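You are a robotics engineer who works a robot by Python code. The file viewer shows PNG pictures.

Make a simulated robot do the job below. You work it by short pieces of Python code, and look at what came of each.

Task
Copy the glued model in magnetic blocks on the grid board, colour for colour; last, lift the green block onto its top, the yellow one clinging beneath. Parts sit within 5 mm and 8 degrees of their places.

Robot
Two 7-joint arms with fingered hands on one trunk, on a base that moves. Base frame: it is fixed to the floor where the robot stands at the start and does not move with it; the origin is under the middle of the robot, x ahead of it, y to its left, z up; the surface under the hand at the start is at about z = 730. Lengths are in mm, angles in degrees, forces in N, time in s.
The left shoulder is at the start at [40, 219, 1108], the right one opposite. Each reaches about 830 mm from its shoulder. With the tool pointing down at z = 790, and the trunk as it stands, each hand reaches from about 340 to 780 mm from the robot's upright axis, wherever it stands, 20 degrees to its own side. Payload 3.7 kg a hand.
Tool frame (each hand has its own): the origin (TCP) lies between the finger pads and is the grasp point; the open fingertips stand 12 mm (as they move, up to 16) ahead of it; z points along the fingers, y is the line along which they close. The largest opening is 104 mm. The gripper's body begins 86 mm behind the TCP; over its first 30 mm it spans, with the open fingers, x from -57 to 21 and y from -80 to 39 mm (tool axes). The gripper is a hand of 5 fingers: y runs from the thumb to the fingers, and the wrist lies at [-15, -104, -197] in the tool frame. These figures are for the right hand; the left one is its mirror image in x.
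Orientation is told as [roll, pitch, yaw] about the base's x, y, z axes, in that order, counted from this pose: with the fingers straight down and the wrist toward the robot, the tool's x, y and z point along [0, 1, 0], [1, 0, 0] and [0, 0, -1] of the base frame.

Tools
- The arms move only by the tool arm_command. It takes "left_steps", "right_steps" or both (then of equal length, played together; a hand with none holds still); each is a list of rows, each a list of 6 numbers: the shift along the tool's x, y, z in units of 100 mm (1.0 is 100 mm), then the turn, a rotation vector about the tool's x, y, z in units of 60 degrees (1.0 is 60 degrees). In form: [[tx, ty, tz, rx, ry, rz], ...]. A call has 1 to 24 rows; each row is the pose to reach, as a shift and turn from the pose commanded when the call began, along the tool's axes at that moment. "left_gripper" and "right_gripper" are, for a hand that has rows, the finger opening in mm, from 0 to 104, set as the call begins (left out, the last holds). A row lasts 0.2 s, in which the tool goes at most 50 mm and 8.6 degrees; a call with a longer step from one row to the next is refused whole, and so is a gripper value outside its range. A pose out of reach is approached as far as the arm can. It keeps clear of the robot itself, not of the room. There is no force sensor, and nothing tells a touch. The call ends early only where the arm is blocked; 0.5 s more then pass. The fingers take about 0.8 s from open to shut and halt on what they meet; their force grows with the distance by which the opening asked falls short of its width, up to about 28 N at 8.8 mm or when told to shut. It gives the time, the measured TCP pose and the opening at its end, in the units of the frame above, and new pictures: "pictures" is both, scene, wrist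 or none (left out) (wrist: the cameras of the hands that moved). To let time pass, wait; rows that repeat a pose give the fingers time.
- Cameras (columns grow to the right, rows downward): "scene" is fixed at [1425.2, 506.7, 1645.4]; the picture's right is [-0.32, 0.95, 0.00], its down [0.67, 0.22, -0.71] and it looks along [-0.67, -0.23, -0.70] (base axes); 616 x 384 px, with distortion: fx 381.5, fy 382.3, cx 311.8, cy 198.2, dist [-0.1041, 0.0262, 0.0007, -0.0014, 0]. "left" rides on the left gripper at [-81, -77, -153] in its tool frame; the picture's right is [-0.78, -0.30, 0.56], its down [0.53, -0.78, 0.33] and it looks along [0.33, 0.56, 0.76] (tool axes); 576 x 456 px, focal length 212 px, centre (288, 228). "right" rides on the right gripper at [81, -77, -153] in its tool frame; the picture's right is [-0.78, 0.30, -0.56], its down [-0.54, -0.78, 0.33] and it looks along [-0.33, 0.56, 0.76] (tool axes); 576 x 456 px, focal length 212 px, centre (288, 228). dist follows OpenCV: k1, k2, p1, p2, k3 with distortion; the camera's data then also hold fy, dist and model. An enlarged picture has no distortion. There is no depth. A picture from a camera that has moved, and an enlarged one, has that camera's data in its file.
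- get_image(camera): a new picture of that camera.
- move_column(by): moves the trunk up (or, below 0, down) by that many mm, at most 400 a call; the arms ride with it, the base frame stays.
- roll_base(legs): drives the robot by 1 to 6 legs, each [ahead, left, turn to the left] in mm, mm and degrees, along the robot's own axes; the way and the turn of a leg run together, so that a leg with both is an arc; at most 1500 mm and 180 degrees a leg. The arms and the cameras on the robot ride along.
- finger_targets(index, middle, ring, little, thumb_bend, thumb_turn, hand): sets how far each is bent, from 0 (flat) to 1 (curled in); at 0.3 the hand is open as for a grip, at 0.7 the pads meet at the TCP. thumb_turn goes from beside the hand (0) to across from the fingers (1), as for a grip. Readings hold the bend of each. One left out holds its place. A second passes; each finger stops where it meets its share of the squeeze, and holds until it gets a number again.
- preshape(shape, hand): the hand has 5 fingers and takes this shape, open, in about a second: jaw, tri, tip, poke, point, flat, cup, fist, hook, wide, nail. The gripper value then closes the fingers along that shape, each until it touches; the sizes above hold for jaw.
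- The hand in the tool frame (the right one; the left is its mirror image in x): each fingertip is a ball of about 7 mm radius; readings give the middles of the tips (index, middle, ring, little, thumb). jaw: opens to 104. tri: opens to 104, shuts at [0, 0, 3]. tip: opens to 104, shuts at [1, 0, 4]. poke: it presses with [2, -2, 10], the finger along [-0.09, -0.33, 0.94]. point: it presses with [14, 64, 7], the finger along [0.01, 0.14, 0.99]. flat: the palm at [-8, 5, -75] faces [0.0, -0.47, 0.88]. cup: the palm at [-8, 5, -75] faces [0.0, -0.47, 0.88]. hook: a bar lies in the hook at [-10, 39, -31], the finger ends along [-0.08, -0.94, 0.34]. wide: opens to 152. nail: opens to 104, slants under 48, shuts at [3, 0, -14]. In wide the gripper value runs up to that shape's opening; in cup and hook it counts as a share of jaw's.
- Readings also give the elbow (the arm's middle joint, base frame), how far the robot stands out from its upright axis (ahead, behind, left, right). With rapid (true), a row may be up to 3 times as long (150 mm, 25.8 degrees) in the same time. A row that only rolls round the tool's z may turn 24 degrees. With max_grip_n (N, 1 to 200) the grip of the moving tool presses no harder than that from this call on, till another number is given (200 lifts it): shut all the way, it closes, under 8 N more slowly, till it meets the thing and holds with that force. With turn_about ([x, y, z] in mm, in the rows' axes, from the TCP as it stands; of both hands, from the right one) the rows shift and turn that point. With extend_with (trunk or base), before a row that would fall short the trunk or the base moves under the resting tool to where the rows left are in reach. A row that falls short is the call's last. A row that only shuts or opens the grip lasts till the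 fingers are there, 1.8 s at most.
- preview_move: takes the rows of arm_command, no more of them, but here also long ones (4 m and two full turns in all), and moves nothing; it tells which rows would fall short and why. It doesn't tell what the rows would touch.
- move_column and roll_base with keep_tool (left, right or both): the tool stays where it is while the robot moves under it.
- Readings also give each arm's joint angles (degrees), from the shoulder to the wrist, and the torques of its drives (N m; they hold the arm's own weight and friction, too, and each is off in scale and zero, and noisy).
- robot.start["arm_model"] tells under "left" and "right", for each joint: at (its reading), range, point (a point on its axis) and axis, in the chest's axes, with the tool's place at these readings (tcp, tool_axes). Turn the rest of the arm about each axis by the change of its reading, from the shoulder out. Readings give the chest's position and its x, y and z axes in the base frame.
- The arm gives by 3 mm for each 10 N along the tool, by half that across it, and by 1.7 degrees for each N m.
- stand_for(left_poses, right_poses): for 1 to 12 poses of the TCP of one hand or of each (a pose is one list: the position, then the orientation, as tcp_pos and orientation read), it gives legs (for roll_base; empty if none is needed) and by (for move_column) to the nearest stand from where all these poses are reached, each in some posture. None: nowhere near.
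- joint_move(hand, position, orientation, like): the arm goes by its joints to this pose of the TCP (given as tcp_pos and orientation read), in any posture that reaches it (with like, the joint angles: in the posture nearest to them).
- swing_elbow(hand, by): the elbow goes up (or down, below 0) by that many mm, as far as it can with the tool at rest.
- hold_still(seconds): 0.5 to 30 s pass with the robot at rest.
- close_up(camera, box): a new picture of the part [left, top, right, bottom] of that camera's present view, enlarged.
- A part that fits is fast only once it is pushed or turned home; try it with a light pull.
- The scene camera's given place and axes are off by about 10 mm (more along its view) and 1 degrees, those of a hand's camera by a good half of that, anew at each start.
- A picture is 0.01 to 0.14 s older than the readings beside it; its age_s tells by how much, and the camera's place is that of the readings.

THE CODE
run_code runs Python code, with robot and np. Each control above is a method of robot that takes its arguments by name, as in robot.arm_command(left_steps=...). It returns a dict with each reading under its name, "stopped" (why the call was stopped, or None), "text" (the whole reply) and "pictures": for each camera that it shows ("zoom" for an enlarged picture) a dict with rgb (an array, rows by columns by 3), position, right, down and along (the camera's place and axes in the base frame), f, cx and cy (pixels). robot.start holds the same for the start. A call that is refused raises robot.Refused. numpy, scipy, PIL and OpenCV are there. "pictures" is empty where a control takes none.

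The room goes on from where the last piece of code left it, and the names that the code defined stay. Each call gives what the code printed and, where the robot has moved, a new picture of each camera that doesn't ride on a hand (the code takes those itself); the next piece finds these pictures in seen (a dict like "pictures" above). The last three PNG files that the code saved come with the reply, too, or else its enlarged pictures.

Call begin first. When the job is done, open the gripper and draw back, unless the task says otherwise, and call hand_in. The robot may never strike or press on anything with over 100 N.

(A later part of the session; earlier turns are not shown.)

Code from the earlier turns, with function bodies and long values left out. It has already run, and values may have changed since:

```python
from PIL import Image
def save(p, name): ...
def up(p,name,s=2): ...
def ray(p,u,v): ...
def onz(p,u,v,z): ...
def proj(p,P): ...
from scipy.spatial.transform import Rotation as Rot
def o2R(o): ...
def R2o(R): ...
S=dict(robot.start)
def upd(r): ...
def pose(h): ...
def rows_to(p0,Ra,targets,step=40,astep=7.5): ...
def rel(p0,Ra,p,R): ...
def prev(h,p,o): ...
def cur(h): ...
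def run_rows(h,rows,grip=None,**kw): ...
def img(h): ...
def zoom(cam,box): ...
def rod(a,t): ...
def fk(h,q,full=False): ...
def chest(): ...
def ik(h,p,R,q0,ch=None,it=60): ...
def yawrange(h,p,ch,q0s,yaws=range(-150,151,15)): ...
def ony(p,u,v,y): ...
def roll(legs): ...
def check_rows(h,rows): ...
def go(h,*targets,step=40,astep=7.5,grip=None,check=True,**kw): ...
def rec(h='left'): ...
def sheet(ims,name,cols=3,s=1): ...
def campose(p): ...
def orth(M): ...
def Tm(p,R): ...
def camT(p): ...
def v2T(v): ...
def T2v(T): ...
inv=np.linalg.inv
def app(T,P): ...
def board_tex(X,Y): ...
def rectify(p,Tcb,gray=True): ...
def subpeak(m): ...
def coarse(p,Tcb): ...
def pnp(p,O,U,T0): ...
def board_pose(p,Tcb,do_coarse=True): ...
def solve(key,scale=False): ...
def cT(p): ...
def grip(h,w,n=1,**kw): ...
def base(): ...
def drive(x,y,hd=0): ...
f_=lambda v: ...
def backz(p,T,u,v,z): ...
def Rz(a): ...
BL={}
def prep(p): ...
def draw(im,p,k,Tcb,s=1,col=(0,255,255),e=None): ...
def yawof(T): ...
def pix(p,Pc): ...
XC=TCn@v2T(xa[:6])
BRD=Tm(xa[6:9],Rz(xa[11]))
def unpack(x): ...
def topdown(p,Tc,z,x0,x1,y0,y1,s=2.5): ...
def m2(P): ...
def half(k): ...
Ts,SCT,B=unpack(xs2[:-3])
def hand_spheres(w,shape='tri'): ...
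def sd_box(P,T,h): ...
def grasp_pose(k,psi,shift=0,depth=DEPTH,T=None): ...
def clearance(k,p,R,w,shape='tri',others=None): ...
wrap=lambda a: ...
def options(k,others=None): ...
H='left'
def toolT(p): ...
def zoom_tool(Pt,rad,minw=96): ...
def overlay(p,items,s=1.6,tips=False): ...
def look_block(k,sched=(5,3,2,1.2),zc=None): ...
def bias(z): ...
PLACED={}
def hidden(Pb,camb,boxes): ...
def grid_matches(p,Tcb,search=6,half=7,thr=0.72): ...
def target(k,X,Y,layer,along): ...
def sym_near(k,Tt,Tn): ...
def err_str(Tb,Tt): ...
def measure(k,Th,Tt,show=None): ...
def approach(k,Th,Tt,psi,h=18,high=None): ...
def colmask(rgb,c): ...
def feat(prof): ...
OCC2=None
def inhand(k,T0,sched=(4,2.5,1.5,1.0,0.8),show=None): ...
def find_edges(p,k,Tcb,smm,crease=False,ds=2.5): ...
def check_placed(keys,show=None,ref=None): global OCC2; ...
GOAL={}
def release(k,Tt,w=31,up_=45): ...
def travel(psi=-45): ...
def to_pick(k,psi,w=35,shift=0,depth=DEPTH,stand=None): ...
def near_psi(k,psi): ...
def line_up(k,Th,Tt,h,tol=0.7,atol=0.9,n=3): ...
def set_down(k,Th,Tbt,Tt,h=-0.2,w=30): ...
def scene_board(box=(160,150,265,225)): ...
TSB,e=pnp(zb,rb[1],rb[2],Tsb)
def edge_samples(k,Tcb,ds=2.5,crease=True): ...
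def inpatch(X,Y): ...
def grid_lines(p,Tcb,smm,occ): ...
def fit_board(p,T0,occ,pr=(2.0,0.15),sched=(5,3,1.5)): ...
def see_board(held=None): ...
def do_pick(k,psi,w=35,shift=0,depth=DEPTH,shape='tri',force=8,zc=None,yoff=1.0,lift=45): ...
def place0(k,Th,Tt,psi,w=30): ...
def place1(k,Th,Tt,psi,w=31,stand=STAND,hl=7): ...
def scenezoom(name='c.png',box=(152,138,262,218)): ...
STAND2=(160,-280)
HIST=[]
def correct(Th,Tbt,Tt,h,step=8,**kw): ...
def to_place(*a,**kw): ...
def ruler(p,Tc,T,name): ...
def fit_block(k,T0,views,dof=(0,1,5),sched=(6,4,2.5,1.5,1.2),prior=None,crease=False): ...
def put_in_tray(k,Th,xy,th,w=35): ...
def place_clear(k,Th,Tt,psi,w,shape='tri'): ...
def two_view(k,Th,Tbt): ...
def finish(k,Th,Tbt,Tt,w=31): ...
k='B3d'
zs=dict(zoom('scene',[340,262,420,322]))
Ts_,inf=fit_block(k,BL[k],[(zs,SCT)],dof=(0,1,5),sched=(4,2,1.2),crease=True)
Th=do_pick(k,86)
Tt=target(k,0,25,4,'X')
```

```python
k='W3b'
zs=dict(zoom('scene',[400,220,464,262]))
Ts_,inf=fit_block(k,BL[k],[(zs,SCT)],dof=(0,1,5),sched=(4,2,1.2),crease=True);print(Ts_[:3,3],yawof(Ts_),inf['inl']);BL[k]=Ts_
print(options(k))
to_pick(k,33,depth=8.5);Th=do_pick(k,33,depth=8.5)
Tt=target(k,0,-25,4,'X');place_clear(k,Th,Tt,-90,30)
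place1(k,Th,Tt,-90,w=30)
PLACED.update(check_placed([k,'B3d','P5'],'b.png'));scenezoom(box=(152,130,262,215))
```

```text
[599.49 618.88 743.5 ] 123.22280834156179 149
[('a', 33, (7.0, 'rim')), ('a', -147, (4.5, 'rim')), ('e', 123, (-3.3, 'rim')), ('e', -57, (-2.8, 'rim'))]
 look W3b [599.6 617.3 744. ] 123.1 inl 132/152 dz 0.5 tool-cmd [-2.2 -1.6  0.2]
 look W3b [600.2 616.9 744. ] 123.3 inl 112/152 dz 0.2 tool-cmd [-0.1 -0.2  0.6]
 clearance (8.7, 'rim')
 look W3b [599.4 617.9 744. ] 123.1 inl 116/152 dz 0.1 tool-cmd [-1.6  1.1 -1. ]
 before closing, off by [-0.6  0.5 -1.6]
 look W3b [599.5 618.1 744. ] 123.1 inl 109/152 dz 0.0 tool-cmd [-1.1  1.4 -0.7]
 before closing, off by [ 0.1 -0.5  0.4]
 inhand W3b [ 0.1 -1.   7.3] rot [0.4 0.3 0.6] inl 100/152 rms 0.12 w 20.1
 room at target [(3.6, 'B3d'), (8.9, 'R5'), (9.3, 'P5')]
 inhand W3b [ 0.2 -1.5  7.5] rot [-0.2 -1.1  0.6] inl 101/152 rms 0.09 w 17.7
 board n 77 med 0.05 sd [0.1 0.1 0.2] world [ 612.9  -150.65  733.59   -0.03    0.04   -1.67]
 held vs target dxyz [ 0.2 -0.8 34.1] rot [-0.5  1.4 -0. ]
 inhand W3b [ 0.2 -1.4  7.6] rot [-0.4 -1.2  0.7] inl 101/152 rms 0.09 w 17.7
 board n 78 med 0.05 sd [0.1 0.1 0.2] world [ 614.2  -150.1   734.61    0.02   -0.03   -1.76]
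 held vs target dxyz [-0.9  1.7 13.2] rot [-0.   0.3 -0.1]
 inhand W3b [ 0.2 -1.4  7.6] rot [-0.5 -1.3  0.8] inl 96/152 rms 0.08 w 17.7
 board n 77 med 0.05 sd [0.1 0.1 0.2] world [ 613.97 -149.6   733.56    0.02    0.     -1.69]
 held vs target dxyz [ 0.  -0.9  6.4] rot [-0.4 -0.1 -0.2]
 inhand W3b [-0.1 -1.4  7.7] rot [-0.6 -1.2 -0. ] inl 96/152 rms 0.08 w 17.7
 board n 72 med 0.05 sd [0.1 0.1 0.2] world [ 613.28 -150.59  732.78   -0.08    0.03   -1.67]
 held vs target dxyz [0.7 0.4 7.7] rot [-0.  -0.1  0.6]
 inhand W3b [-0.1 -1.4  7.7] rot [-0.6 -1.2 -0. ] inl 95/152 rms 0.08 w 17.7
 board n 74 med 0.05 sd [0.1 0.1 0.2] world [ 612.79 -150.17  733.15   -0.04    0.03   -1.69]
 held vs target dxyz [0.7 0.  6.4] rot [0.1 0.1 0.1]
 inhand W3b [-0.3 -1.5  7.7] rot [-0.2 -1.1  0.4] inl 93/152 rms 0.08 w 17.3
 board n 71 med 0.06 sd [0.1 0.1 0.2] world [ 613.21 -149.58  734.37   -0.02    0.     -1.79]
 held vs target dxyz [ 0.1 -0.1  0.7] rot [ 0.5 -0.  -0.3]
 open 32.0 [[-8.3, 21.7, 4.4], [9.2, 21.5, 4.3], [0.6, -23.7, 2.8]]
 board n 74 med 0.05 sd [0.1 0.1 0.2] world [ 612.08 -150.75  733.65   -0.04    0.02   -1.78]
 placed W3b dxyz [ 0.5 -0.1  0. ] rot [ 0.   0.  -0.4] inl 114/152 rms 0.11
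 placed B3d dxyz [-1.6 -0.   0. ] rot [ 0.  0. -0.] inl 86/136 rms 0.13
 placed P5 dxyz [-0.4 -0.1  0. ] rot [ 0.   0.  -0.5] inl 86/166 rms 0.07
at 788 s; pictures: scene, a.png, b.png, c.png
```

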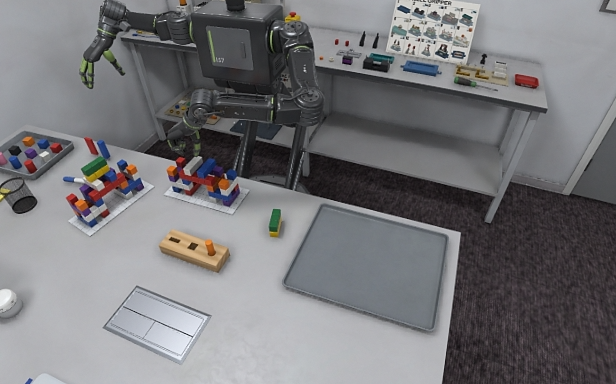

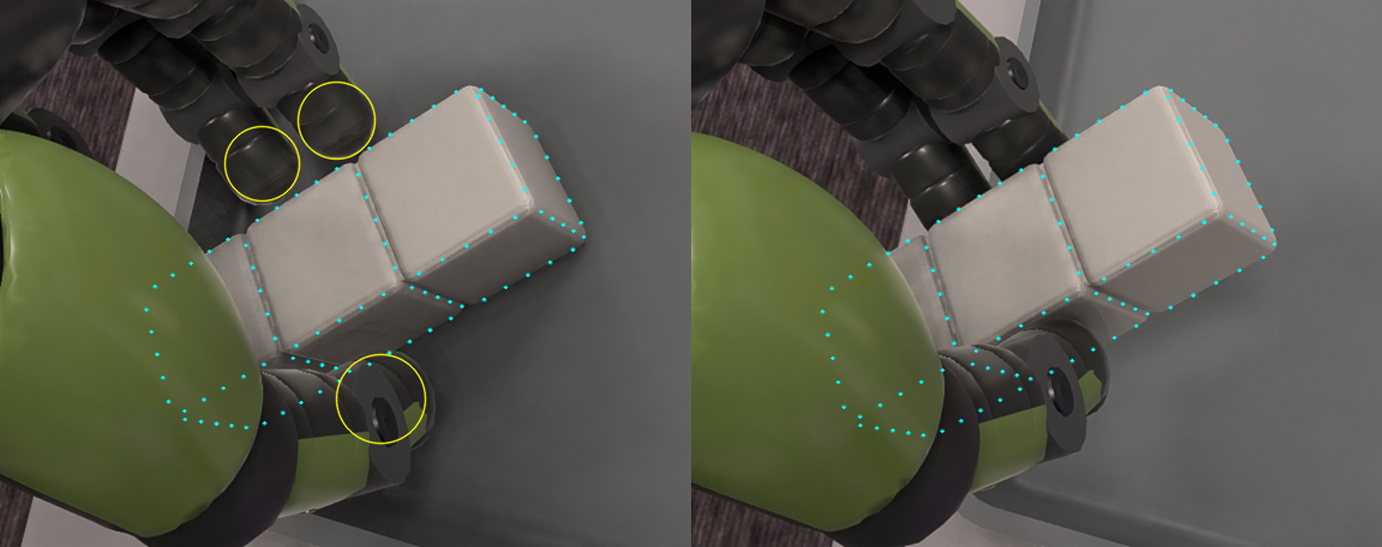

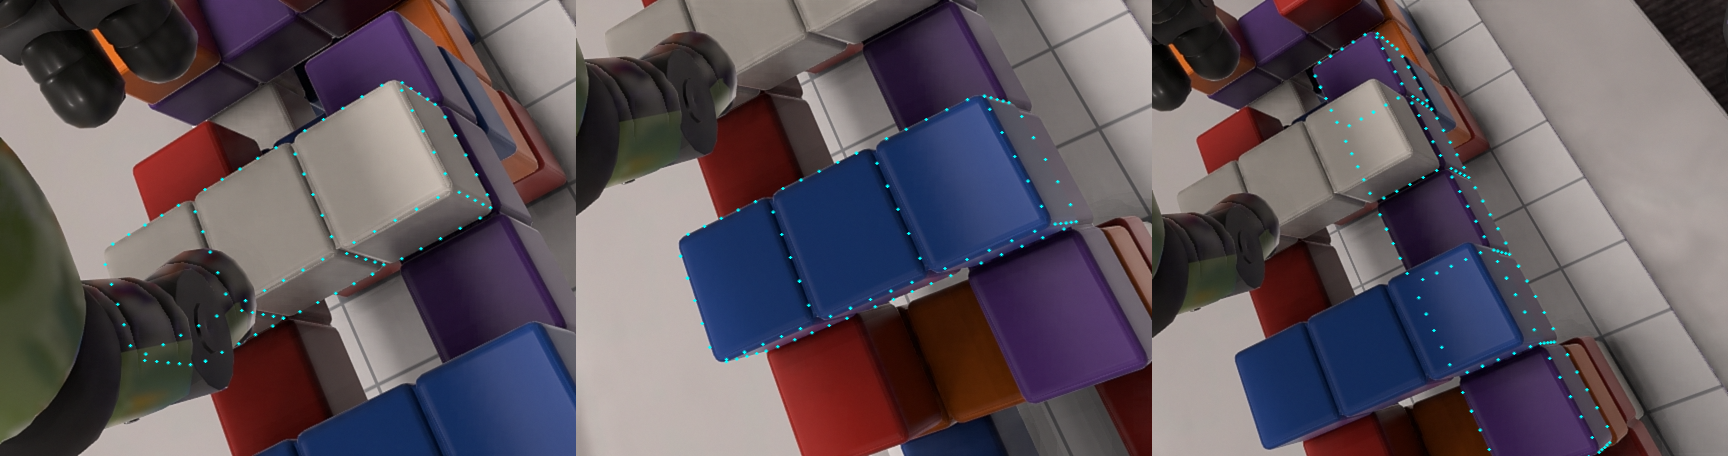

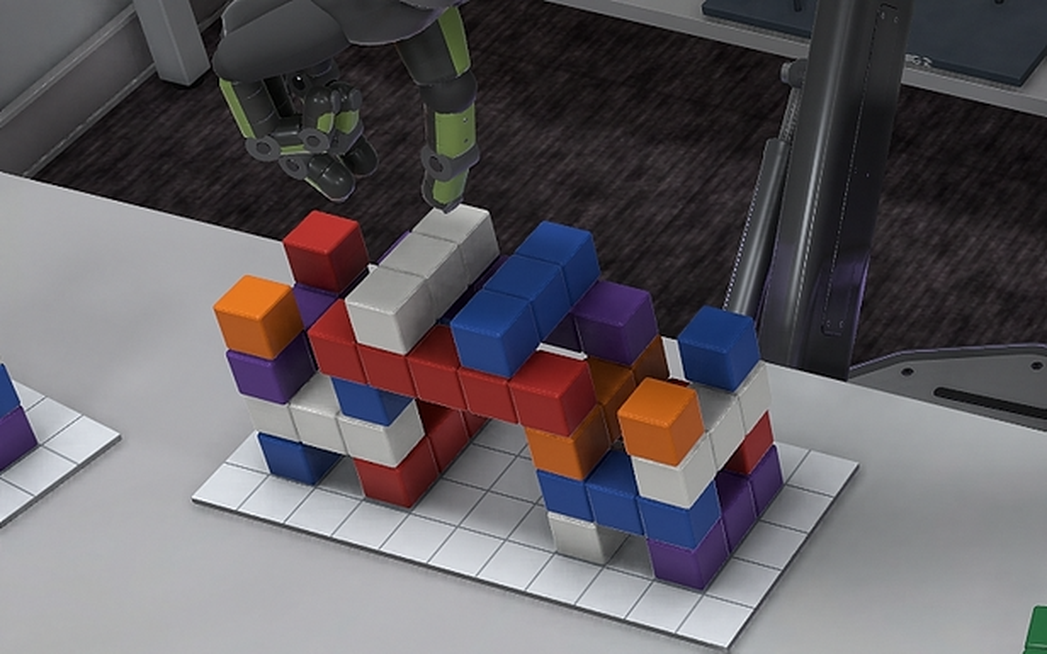

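```python
def survey(poses):
    VW=[]
    for P,o in poses:
        try: go(H,(P,o))
        except RuntimeError as e: print('skip',P,o,str(e)[:120]);continue
        p=dict(img(H));T0=inv(cT(p))@BRD
        cs=pix(p,app(T0,np.array([[a,b,c] for a,b,c in[(x,y,0) for x in(-62,62) for y in(-137,137)]+[(x,y,100) for x in(-38,38) for y in(-113,113)]+[(0,38,175),(0,-38,175)]],float)))
        lo=np.maximum(cs.min(0)-5,0);hi=np.minimum(cs.max(0)+5,[576,456])
        z=dict(zoom(H,[*lo,*hi]))
        try: Tcb,n,e,sd=fit_board(z,T0,list(PLACED.items()))
        except RuntimeError as e_: print(e_);continue
        print(' view',P,o,n,round(e,2),T2v(cT(p)@Tcb).round(2));VW.append((z,Tcb))
    return VW
def scene_view():
    zs=dict(zoom('scene',[150,130,262,222]));Tsb,n,e,sd=fit_board(zs,TSB,list(PLACED.items()),pr=(1.0,0.05),sched=(3,1.5));return zs,Tsb
def fit_all(VW,dof=(0,1,5)):
    global OCC2
    lut={id(p):T for p,T in VW};out={}
    OCC2=lambda p_:[(a,lut[id(p_)]@T) for a,T in PLACED.items()]
    try:
        for j in PLACED:
            T,inf=fit_block(j,PLACED[j],[(p,inv(T)) for p,T in VW],dof=dof,sched=(2.4,1.6,1.2,.9),crease=True,prior=[5]*6)
            G=sym_near(j,GOAL[j],T);print('%-4s'%j,G[:3,3],err_str(T,G),'|%.1f|'%np.linalg.norm(T[:3,3]-G[:3,3]),'inl %d/%d'%(inf['inl'],inf['tot']));out[j]=T
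    finally: OCC2=None
    return out
p0,R=cur(H);go(H,([p0[0],p0[1],970],R))
SP=[([640,-60,970],[0,0,-90]),([740,-40,970],[0,0,-90]),([520,-50,960],[0,0,-45]),([520,-150,960],[0,0,0]),([560,20,950],[0,0,-60])]
VW=survey(SP)
VW.append(scene_view())
PLACED.update(fit_all(VW))
sheet([v[0]['rgb'] for v in VW[:-1]],'a.png',3)
```

```text
view [640, -60, 970] [0, 0, -90] 82 0.02 [ 612.47 -151.15  733.63   -0.02    0.04   -1.71]
 view [740, -40, 970] [0, 0, -90] 87 0.02 [ 612.25 -149.76  733.11    0.04    0.03   -1.79]
 view [520, -50, 960] [0, 0, -45] 110 0.02 [ 612.54 -151.44  733.67   -0.09    0.11   -1.73]
 view [520, -150, 960] [0, 0, 0] 100 0.02 [ 612.9  -150.89  733.87   -0.02   -0.01   -1.75]
 view [560, 20, 950] [0, 0, -60] 112 0.02 [ 612.71 -150.25  733.11    0.01    0.06   -1.74]
P3a  [  0.  100.   12.5] dxyz [0.2 0.9 0. ] rot [0.  0.  0.1] |0.9| inl 235/455
W3c  [ 0.  50.  12.5] dxyz [0.3 0.7 0. ] rot [0.  0.  0.4] |0.8| inl 157/231
R3b  [  0.  -50.   12.5] dxyz [-1.1  0.9  0. ] rot [ 0.   0.  -0.3] |1.4| inl 192/321
B3b  [   0.  -100.    12.5] dxyz [0.7 0.7 0. ] rot [ 0.   0.  -0.2] |1.0| inl 105/158
R3a  [-25.   75.   37.5] dxyz [-0.9 -1.   0. ] rot [0.  0.  0.1] |1.4| inl 300/439
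B3c  [25.  75.  37.5] dxyz [-0.6  0.1  0. ] rot [ 0.   0.  -0.1] |0.6| inl 191/342
O3a  [-25.  -75.   37.5] dxyz [-0.6  0.4  0. ] rot [ 0.   0.  -0.5] |0.7| inl 233/316
W3a  [ 25.  -75.   37.5] dxyz [-0.9 -1.3  0. ] rot [0.  0.  0.4] |1.6| inl 130/177
W3d  [  0.  100.   62.5] dxyz [-0.7  2.1  0. ] rot [ 0.   0.  -0.5] |2.2| inl 461/607
O3b  [ 0.  50.  62.5] dxyz [-0.7  0.5  0. ] rot [ 0.   0.  -0.4] |0.8| inl 300/584
B3a  [  0.  -50.   62.5] dxyz [-1.1  2.   0. ] rot [0.  0.  1.3] |2.3| inl 131/242
P3b  [   0.  -100.    62.5] dxyz [1.8 0.6 0. ] rot [ 0.   0.  -0.6] |1.9| inl 196/378
P5   [-25.    0.   87.5] dxyz [-0.4 -0.3  0. ] rot [ 0.   0.  -0.5] |0.5| inl 642/898
B1   [-25.  100.   87.5] dxyz [0.3 0.6 0. ] rot [ 0.   0.  -0.3] |0.7| inl 317/416
O1a  [ 25.  100.   87.5] dxyz [0.4 0.9 0. ] rot [ 0.   0.  -0.5] |1.0| inl 289/416
R5   [25.   0.  87.5] dxyz [ 0.2 -1.1  0. ] rot [0.  0.  0.3] |1.1| inl 503/777
R1   [ -25.  -100.    87.5] dxyz [1.1 2.  0. ] rot [ 0.   0.  -0.5] |2.3| inl 360/432
O1b  [  25.  -100.    87.5] dxyz [-0.1  0.6  0. ] rot [ 0.   0.  -0.2] |0.6| inl 298/432
B3d  [  0.   25.  112.5] dxyz [-1.5  0.   0. ] rot [0.  0.  0.3] |1.5| inl 662/912
W3b  [  0.  -25.  112.5] dxyz [ 0.4 -0.   0. ] rot [ 0.   0.  -0.4] |0.4| inl 827/912
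at 798 s; pictures: scene, a.png
```

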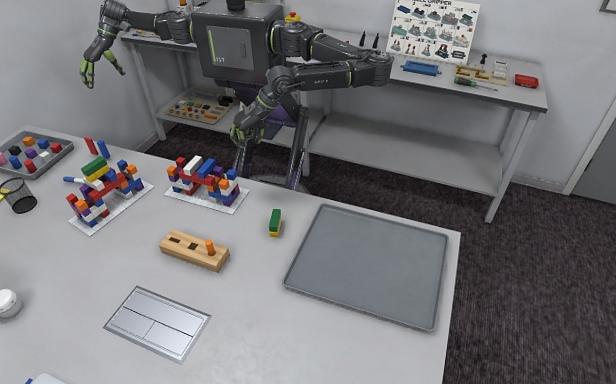

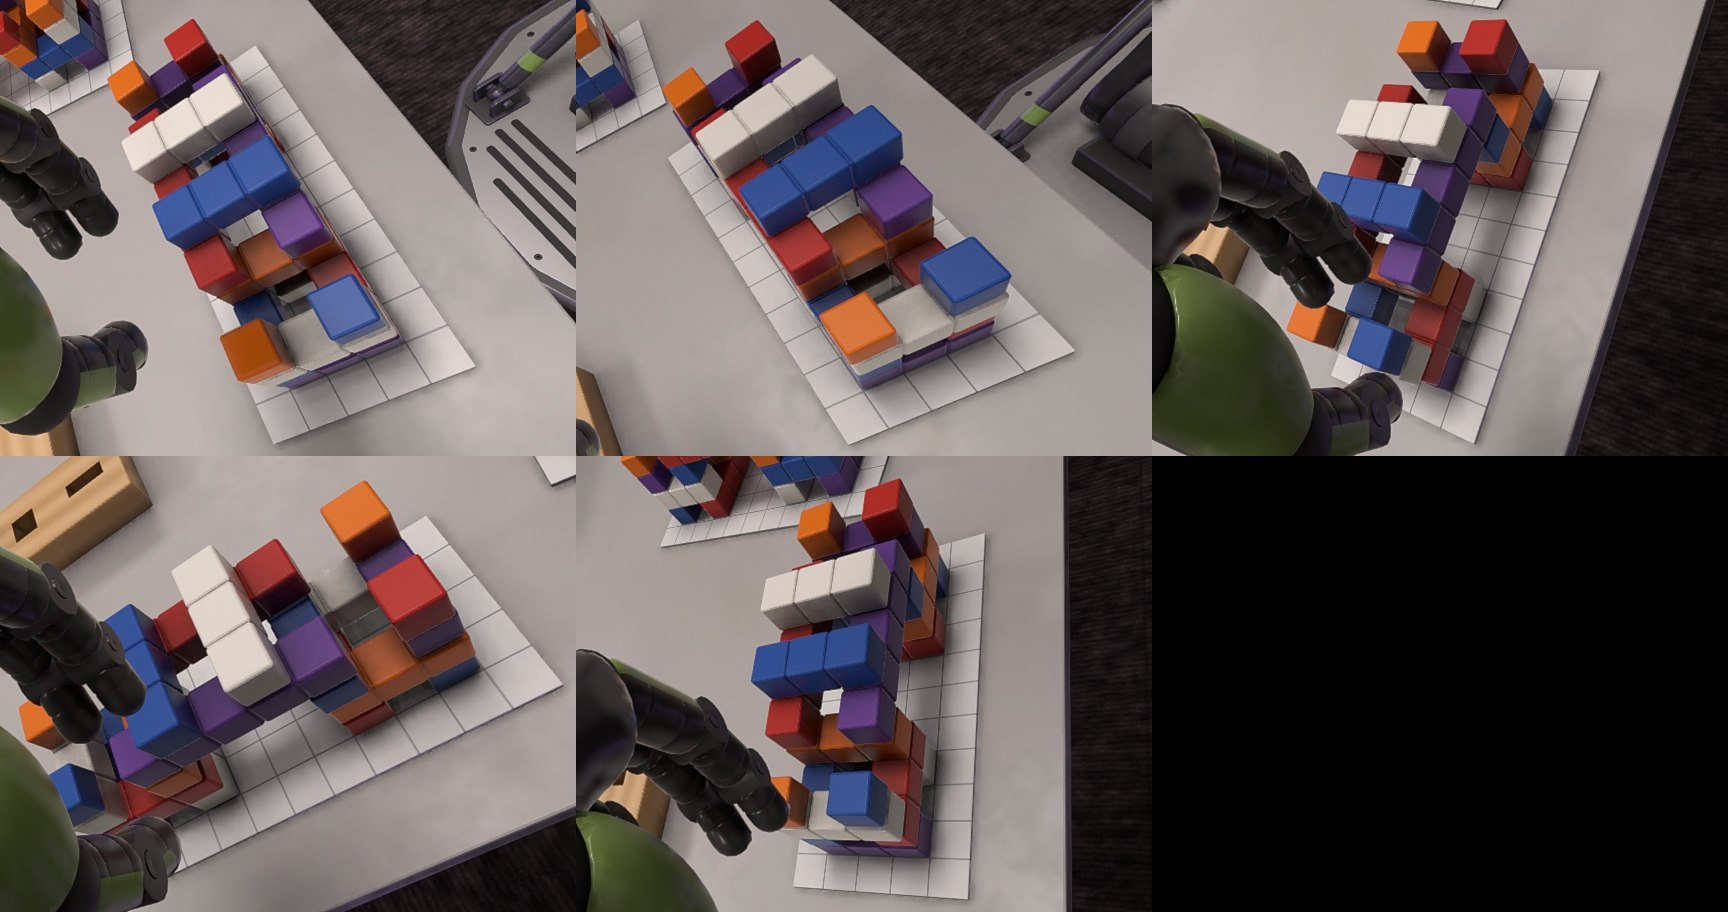

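```python
k='G3'
zs=dict(zoom('scene',[243,200,307,244]))
BL['Y3']=Tm(BL[k][:3,3]*[1,1,0]+[0,0,741.5],BL[k][:3,:3]);BL[k][2,3]=766.5
for j in('G3','Y3'):
    T,inf=fit_block(j,BL[j],[(zs,SCT)],dof=(0,1,5),sched=(5,3,2,1.2),crease=True);BL[j]=T;print(j,T[:3,3],yawof(T),inf['inl'],inf['tot'])
psi=yawof(BL[k])-90
to_pick(k,psi,w=35,stand=tuple(base()[:2]))
z=zoom_tool(app(inv(Tm(*cur(H))),BL[k][:3,3]-[0,0,10]),70)
for j in('G3','Y3'):
    T,inf=fit_block(j,BL[j],[(z,cT(z)),(zs,SCT)],dof=(0,1,2,5),sched=(4,2,1.2),crease=True);BL[j]=T;print(j,T[:3,3],yawof(T),inf['inl'],inf['tot'])
Image.fromarray(overlay(z,[(j,inv(cT(z))@BL[j]) for j in('G3','Y3')],1.6,True)).save('a.png')
Image.fromarray(overlay(zs,[(j,inv(SCT)@BL[j]) for j in('G3','Y3')],1.6)).save('b.png')
```

```text
G3 [687.15 141.6  766.5 ] 13.097284776427491 140 152
Y3 [687.15 141.61 741.5 ] 13.067713049020746 67 152
G3 [687.65 141.87 767.03] 13.083309445411803 240 304
Y3 [687.55 141.88 741.93] 13.03689294321246 132 304
at 803 s; pictures: scene, a.png, b.png
```

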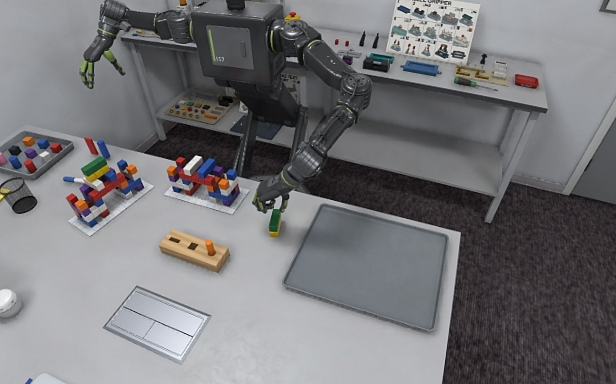

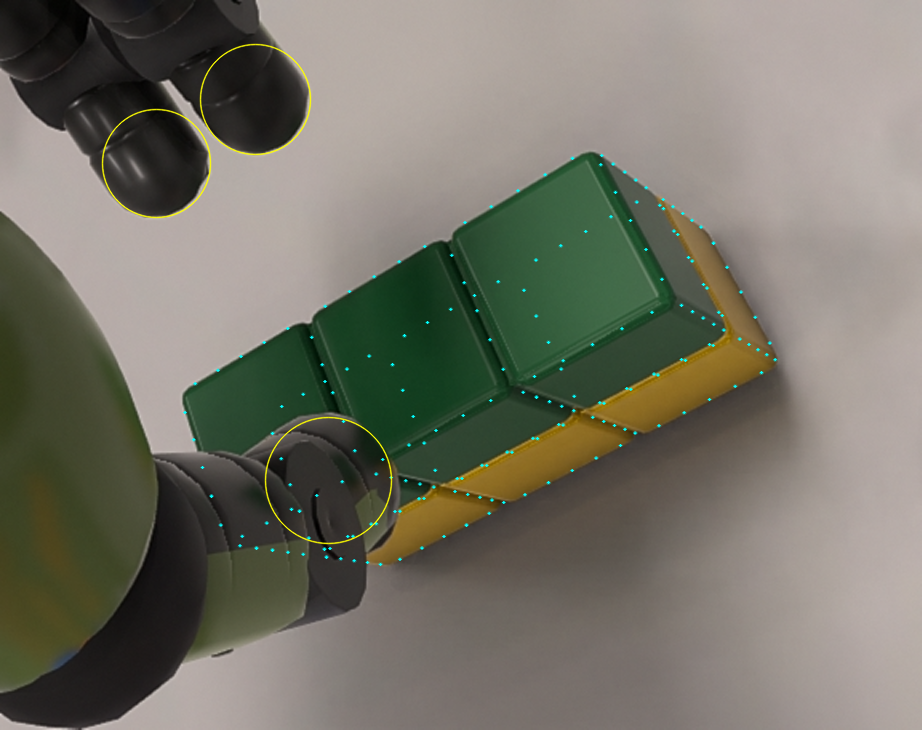

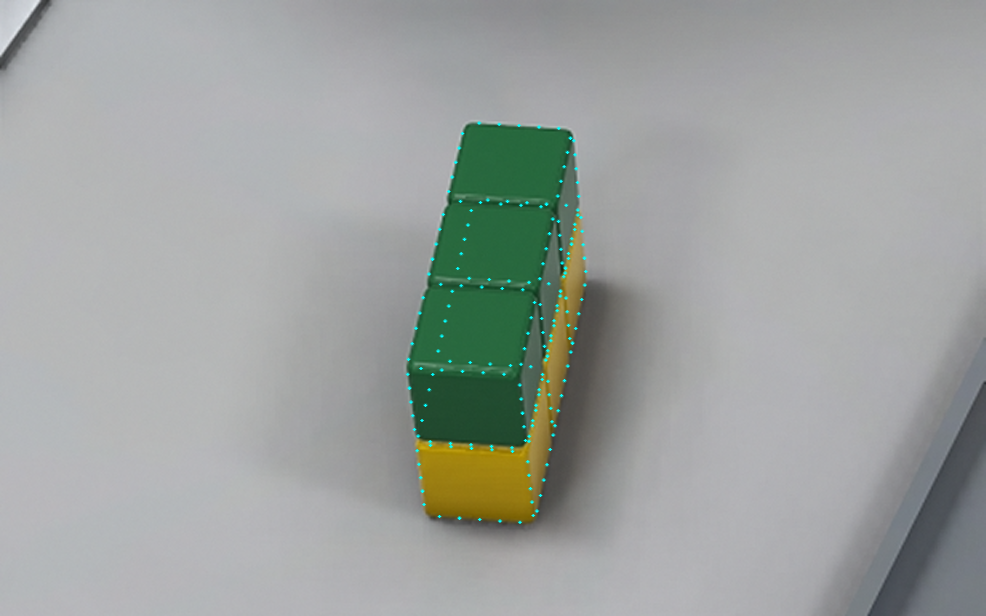

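```python
Th=do_pick(k,psi,w=35,depth=9.5,force=10,zc=767.3,lift=27)
up(zoom('scene',[235,185,315,245]),'b.png',1.5)
print(S['left_fingertips'])
```

```text
look G3 [687.6 142.  767.3] 13.0 inl 102/152 dz -0.7 tool-cmd [ 0.5 -1.1  0.9]
 look G3 [686.9 142.  767.3] 13.4 inl 94/152 dz -0.8 tool-cmd [-0.3 -1.5  0.3]
 clearance (75.8, 'rim')
 look G3 [687.5 142.2 767.3] 13.2 inl 107/152 dz -0.4 tool-cmd [ 0.6  0.1 -0. ]
 before closing, off by [-0.7  1.3 -0.6]
 inhand G3 [-0.6 -0.7  6.1] rot [ 0.3 -0.1 -0.8] inl 84/152 rms 0.11 w 21.6
[[-8.5, 16.9, 3.7], [9.9, 16.4, 3.7], [26.2, -5.2, -65.3], [37.0, -4.8, -69.9], [-0.2, -18.8, 3.4]]
at 808 s; pictures: scene, a.png, b.png
```

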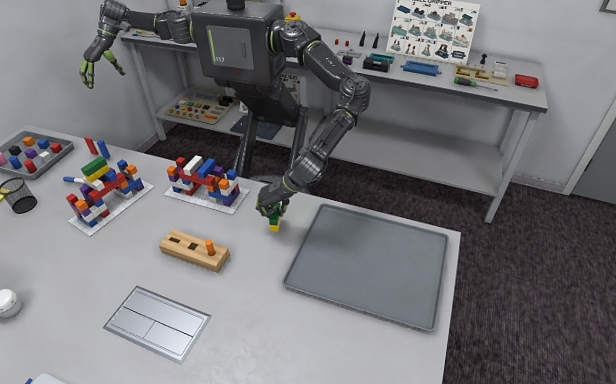

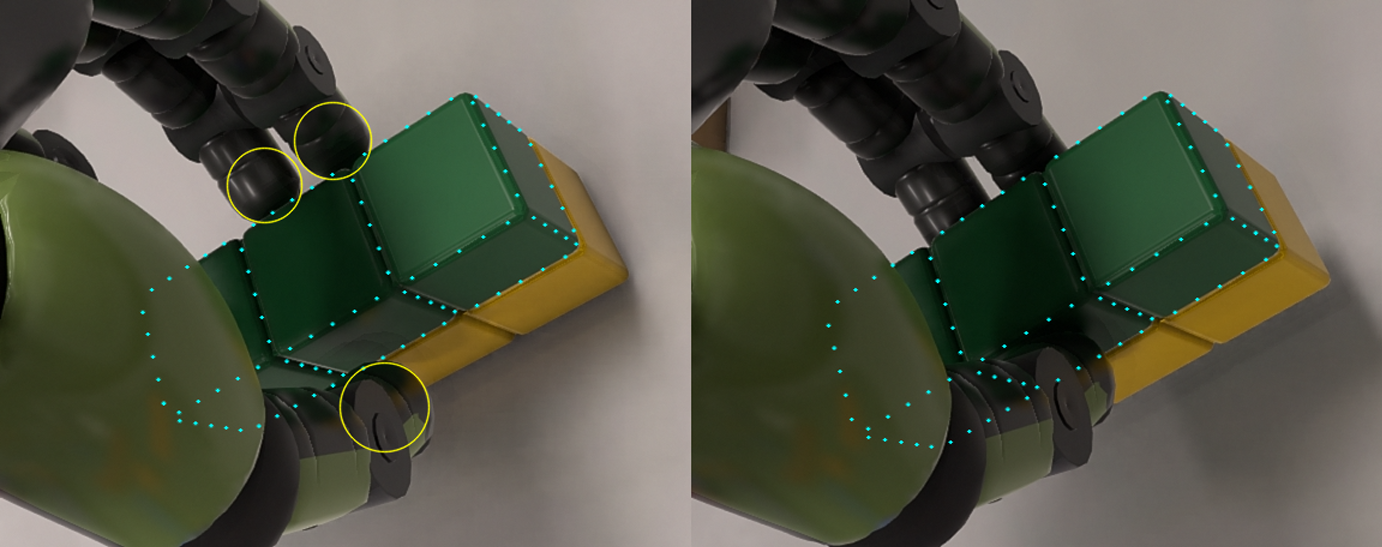

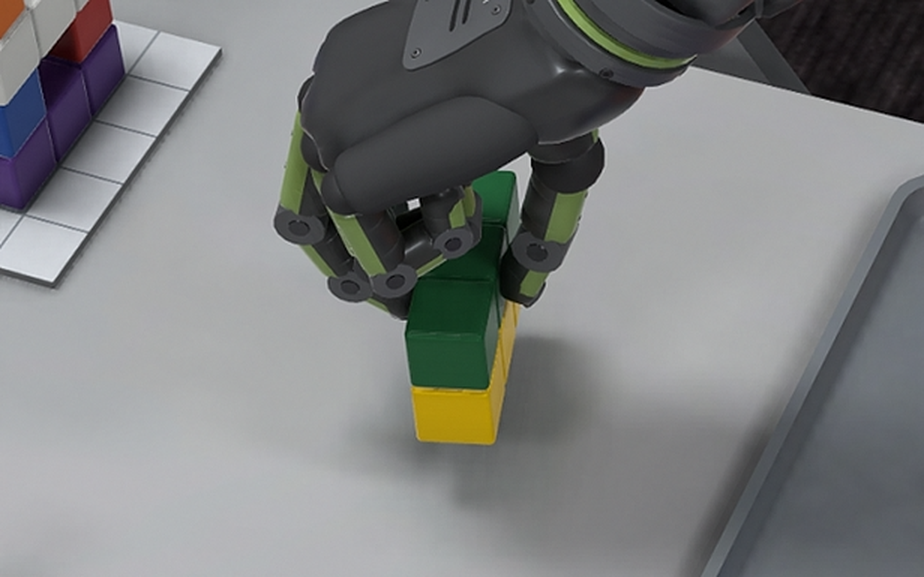

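```python
HIST.clear()
Tt=target(k,0,0,6,'Y');place_clear(k,Th,Tt,0,33)
Tw=sym_near(k,BRD@Tt,Tm([0,0,0],o2R([0,0,0]))@Th);C=Tm([0,0,50],np.eye(3))@Tw@inv(Th);print(C[:3,3],R2o(C[:3,:3]))
p0,R=cur(H)
go(H,([p0[0],p0[1],C[2,3]],R),step=12)
go(H,(C[:3,3],C[:3,:3]),step=12,astep=3)
Th,Tbt,Tt,p=measure(k,Th,Tt);correct(Th,Tbt,Tt,25,step=6)
Th,Tbt,Tt,p=measure(k,Th,Tt);correct(Th,Tbt,Tt,13,step=4)
Th,Tbt,Tt,p=measure(k,Th,Tt,'a.png')
Tb=Tbt@Th;Ty=Tb@Tm([0,0,-25],np.eye(3))
zs,Tsb=scene_view();zs2=dict(zoom('scene',[165,135,229,185]));z=zoom_tool(Th[:3,3]+[0,0,12],65)
for j,T in(('G3',Tb),('Y3',Ty)):
    T2,inf=fit_block(j,T,[(z,Tbt@XC),(zs2,inv(Tsb))],dof=range(6),sched=(2.4,1.5,1,.8),crease=True,prior=[5]*6);print(j,T2[:3,3],err_str(T2,T),inf['inl'])
Image.fromarray(overlay(zs2,[('G3',Tsb@Tb),('Y3',Tsb@Ty)],1.6)).save('b.png')
```

```text
room at target [(32.5, 'B3d'), (32.6, 'W3b'), (57.3, 'R5')]
[ 614.24 -149.88  952.2 ] [ 0.1  -0.29 -2.56]
 inhand G3 [-0.9 -0.9  7.2] rot [ 0.7 -0.6 -0.7] inl 85/152 rms 0.11 w 19.2
 board n 82 med 0.03 sd [0.1 0.1 0.3] world [ 611.77 -151.01  732.88    0.02    0.06   -1.7 ]
 held vs target dxyz [ 1.2 -1.3 45.9] rot [-0.   0.1 -0.3]
 inhand G3 [-0.7 -0.9  6.5] rot [ 2.2 -1.1  1. ] inl 90/152 rms 0.12 w 20.1
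 board n 82 med 0.04 sd [0.1 0.1 0.3] world [ 613.18 -150.94  734.32    0.03    0.02   -1.66]
 held vs target dxyz [-1.5  0.8 26.8] rot [-0.8  1.5 -1.7]
 inhand G3 [-0.8 -0.9  6.7] rot [ 2.2 -0.6 -0.3] inl 82/152 rms 0.12 w 20.0
 board n 88 med 0.03 sd [0.1 0.1 0.3] world [ 611.64 -150.8   732.86   -0.03    0.03   -1.71]
 held vs target dxyz [ 0.3  0.1 11.9] rot [0.4 0.3 1.4]
G3 [ -0.42  -0.32 175.64] dxyz [-0.7 -0.4  1.3] rot [ 0.6 -1.5  0.3] 159
Y3 [  0.08   0.06 150.45] dxyz [-0.1 -0.2  1.1] rot [ 0.6 -2.   0.2] 128
at 820 s; pictures: scene, a.png, b.png
```

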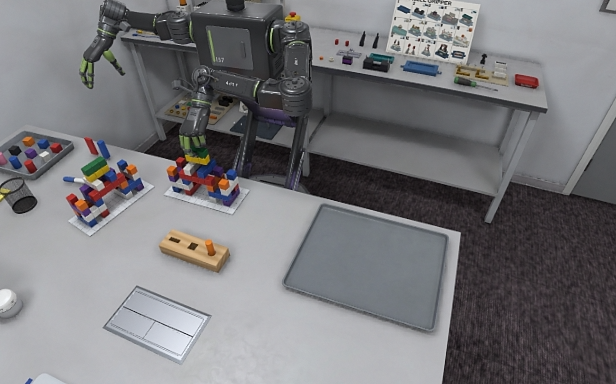

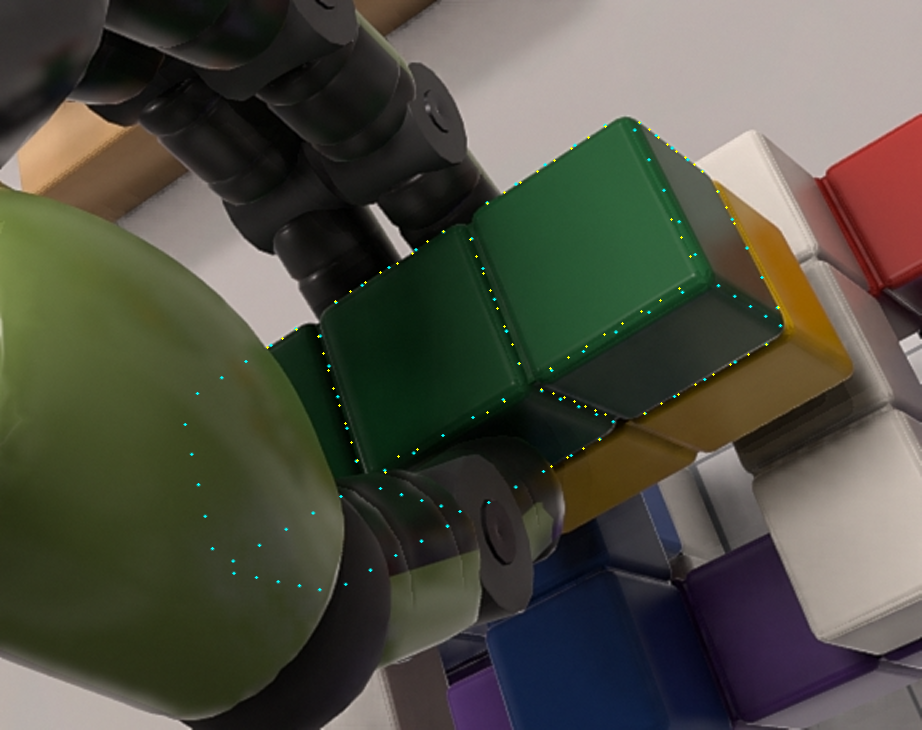

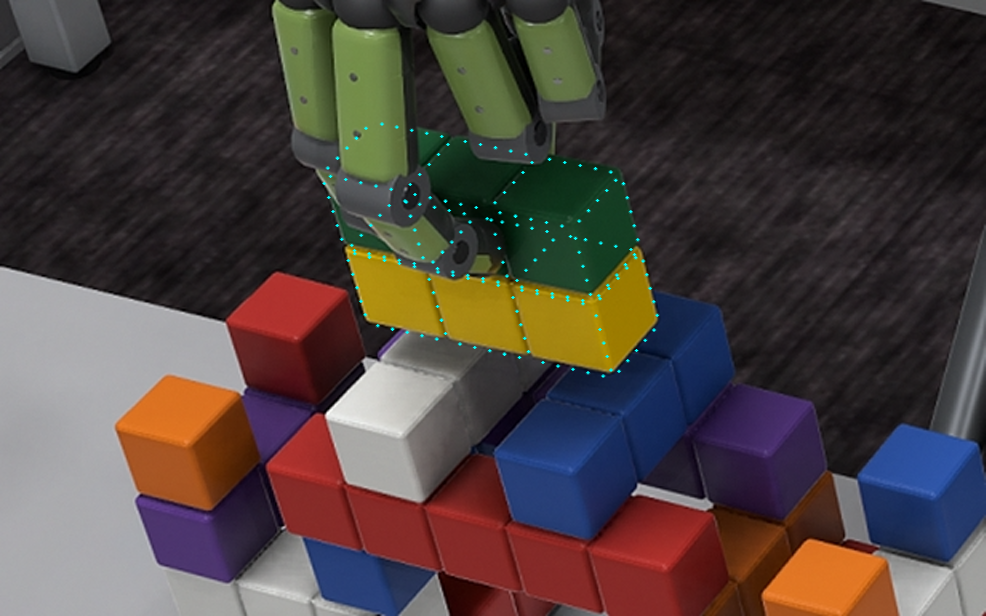

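```python
def pair_measure(Th):
    Tcb,p=see_board((k,Th));Tbt=inv(Tcb)@inv(XC);Tb=Tbt@Th
    zs2=dict(zoom('scene',[165,135,229,185]));z=zoom_tool(Th[:3,3]+[0,0,12],65);V=[(z,Tbt@XC),(zs2,inv(Tsb))]
    Tg,i1=fit_block('G3',Tb,V,dof=range(6),sched=(2.4,1.5,1,.8),crease=True,prior=[5]*6)
    Ty,i2=fit_block('Y3',Tb@Tm([0,0,-25],np.eye(3)),V,dof=range(6),sched=(2.4,1.5,1,.8),crease=True,prior=[5]*6)
    M=(Tg+Ty@Tm([0,0,25],np.eye(3)))/2;M[:3,:3]=orth(M[:3,:3])
    print(' green',err_str(Tg,Tt),i1['inl'],' yellow',err_str(Ty,Tt@Tm([0,0,-25],np.eye(3))),i2['inl'])
    Image.fromarray(overlay(zs2,[('G3',Tsb@Tg),('Y3',Tsb@Ty)],1.6)).save('b.png')
    return inv(Tbt)@M,Tbt
Th,Tbt=pair_measure(Th);correct(Th,Tbt,Tt,7,step=3)
for i in range(3):
    Th,Tbt=pair_measure(Th);Tb=Tbt@Th;e=Tb[:3,3]-Tt[:3,3];a=np.degrees(Rot.from_matrix(Tb[:3,:3]@Tt[:3,:3].T).magnitude())
    if (np.linalg.norm(e[:2])<0.9 and a<1.0) or i==2: break
    correct(Th,Tbt,Tt,7,step=3)
correct(Th,Tbt,Tt,0.0,step=2.5)
Th,Tbt=pair_measure(Th)
```

```text
board n 88 med 0.03 sd [0.1 0.1 0.3] world [ 611.64 -150.8   732.85   -0.03    0.03   -1.72]
 green dxyz [-0.4 -0.3 13.1] rot [ 1.1 -1.1  1.7] 159  yellow dxyz [ 0.1  0.1 13. ] rot [ 1.  -1.6  1.6] 127
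 board n 82 med 0.04 sd [0.1 0.1 0.3] world [ 614.09 -149.02  733.51    0.05   -0.02   -1.67]
 green dxyz [0.3 0.  8.4] rot [0.3 0.3 0.1] 149  yellow dxyz [0.2 0.  8.2] rot [ 0.2 -0.3  0. ] 126
 board n 82 med 0.04 sd [0.1 0.1 0.3] world [ 612.14 -150.73  732.36   -0.05    0.03   -1.65]
 green dxyz [0.4 0.1 0.3] rot [0.3 0.2 0.4] 147  yellow dxyz [ 0.3 -0.   0.3] rot [-0.  -0.7  0.3] 118
at 822 s; pictures: scene, b.png
```

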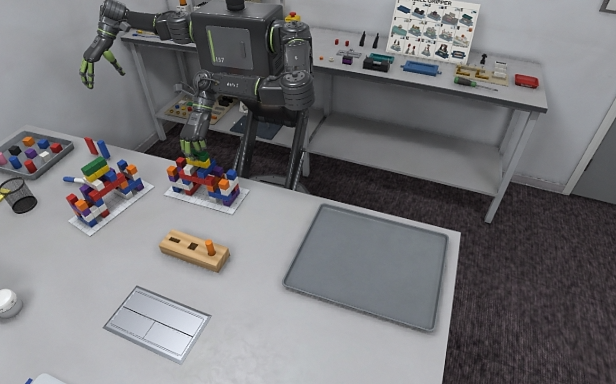

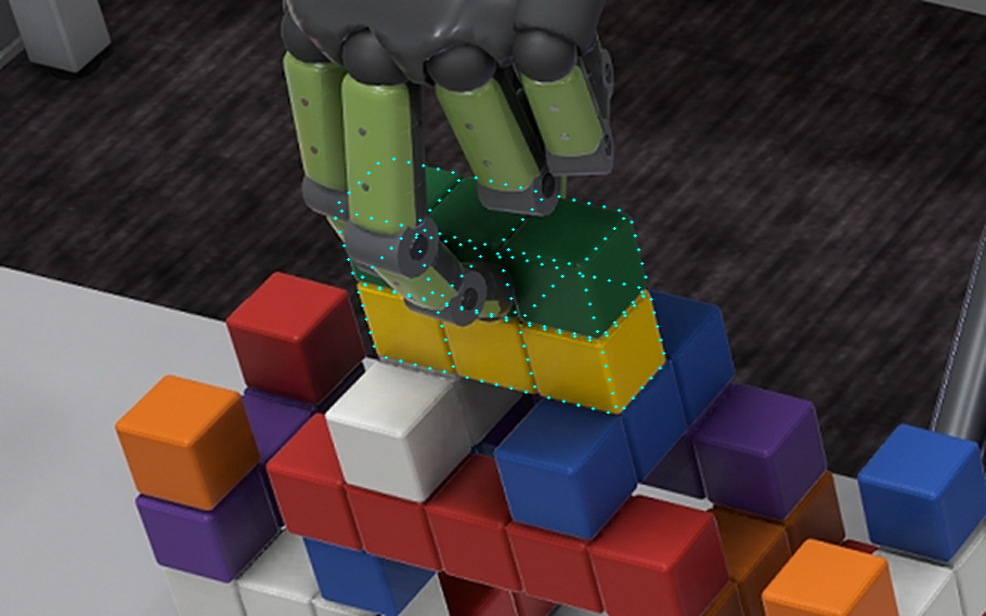

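```python
release(k,Tt,42,up_=100)
PLACED['Y3']=Tt@Tm([0,0,-25],np.eye(3));GOAL['Y3']=PLACED['Y3'].copy()
print(S['left_tcp_pos'])
VW=survey([([520,-150,1000],[0,0,0]),([520,-50,1000],[0,0,-45]),([640,-40,1000],[0,0,-90]),([740,-20,1000],[0,0,-90]),([560,40,1000],[0,0,-60])])
VW.append(scene_view())
F=fit_all(VW,dof=(0,1,2,5))
sheet([v[0]['rgb'] for v in VW[:-1]],'a.png',3)
```

```text
open 42.8 [[-8.8, 28.1, 4.3], [7.9, 28.2, 3.9], [0.5, -29.1, 2.5]]
[612.3, -149.8, 1001.9]
 view [520, -150, 1000] [0, 0, 0] 103 0.02 [ 612.48 -149.72  733.26   -0.      0.06   -1.72]
 view [520, -50, 1000] [0, 0, -45] 117 0.02 [ 612.43 -150.39  734.28   -0.08    0.03   -1.69]
 view [640, -40, 1000] [0, 0, -90] 89 0.02 [ 613.31 -150.81  732.28   -0.03    0.03   -1.75]
 view [740, -20, 1000] [0, 0, -90] 84 0.02 [ 613.22 -148.61  732.48    0.05    0.01   -1.75]
 view [560, 40, 1000] [0, 0, -60] 101 0.03 [ 613.94 -149.39  732.89    0.04    0.06   -1.67]
P3a  [  0.  100.   12.5] dxyz [-0.1  0.2 -2.9] rot [0.  0.  0.2] |2.9| inl 270/491
W3c  [ 0.  50.  12.5] dxyz [ 0.7  1.  -1. ] rot [0.  0.  0.6] |1.6| inl 138/224
R3b  [  0.  -50.   12.5] dxyz [-0.9  0.7 -0.9] rot [ 0.  0. -0.] |1.5| inl 189/306
B3b  [   0.  -100.    12.5] dxyz [ 0.7  0.7 -0.5] rot [ 0.   0.  -0.1] |1.1| inl 110/150
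R3a  [-25.   75.   37.5] dxyz [-1.  -1.   0.1] rot [0. 0. 0.] |1.4| inl 303/437
B3c  [25.  75.  37.5] dxyz [-0.4 -0.1  0.7] rot [0.  0.  0.7] |0.8| inl 169/333
O3a  [-25.  -75.   37.5] dxyz [-0.1 -0.5 -1.4] rot [ 0.   0.  -0.5] |1.5| inl 219/330
W3a  [ 25.  -75.   37.5] dxyz [-0.7 -1.   0.5] rot [0.  0.  0.1] |1.3| inl 118/163
W3d  [  0.  100.   62.5] dxyz [-0.6  2.1 -0.1] rot [ 0.   0.  -0.5] |2.2| inl 495/602
O3b  [ 0.  50.  62.5] dxyz [-0.6  0.5  0. ] rot [ 0.   0.  -0.5] |0.8| inl 309/583
B3a  [  0.  -50.   62.5] dxyz [-1.2  1.6  0.4] rot [0.  0.  0.3] |2.0| inl 118/219
P3b  [   0.  -100.    62.5] dxyz [ 1.8  0.6 -0. ] rot [ 0.   0.  -0.6] |1.9| inl 180/341
P5   [-25.    0.   87.5] dxyz [-0.4 -0.3 -0.1] rot [ 0.   0.  -0.5] |0.5| inl 629/898
B1   [-25.  100.   87.5] dxyz [0.3 0.6 0. ] rot [ 0.   0.  -0.4] |0.6| inl 346/416
O1a  [ 25.  100.   87.5] dxyz [ 0.3  0.9 -0.1] rot [ 0.   0.  -0.3] |1.0| inl 346/416
R5   [25.   0.  87.5] dxyz [ 0.  -1.5 -0.2] rot [0.  0.  0.2] |1.5| inl 426/645
R1   [ -25.  -100.    87.5] dxyz [ 1.2  1.9 -0.1] rot [ 0.   0.  -0.6] |2.3| inl 316/380
O1b  [  25.  -100.    87.5] dxyz [-0.   0.5 -0.2] rot [ 0.   0.  -0.2] |0.6| inl 249/357
B3d  [  0.   25.  112.5] dxyz [-1.4  0.2  0.4] rot [0.  0.  0.2] |1.4| inl 456/715
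W3b  [  0.  -25.  112.5] dxyz [ 0.4 -0.   0.1] rot [ 0.   0.  -0.4] |0.4| inl 468/544
G3   [  0.    0.  162.5] dxyz [ 0.3 -0.2 -0.2] rot [ 0.   0.  -0.1] |0.4| inl 614/912
Y3   [  0.    0.  137.5] dxyz [ 0.4  0.2 -0.1] rot [ 0.   0.  -0.2] |0.4| inl 380/600
at 833 s; pictures: scene, a.png
```

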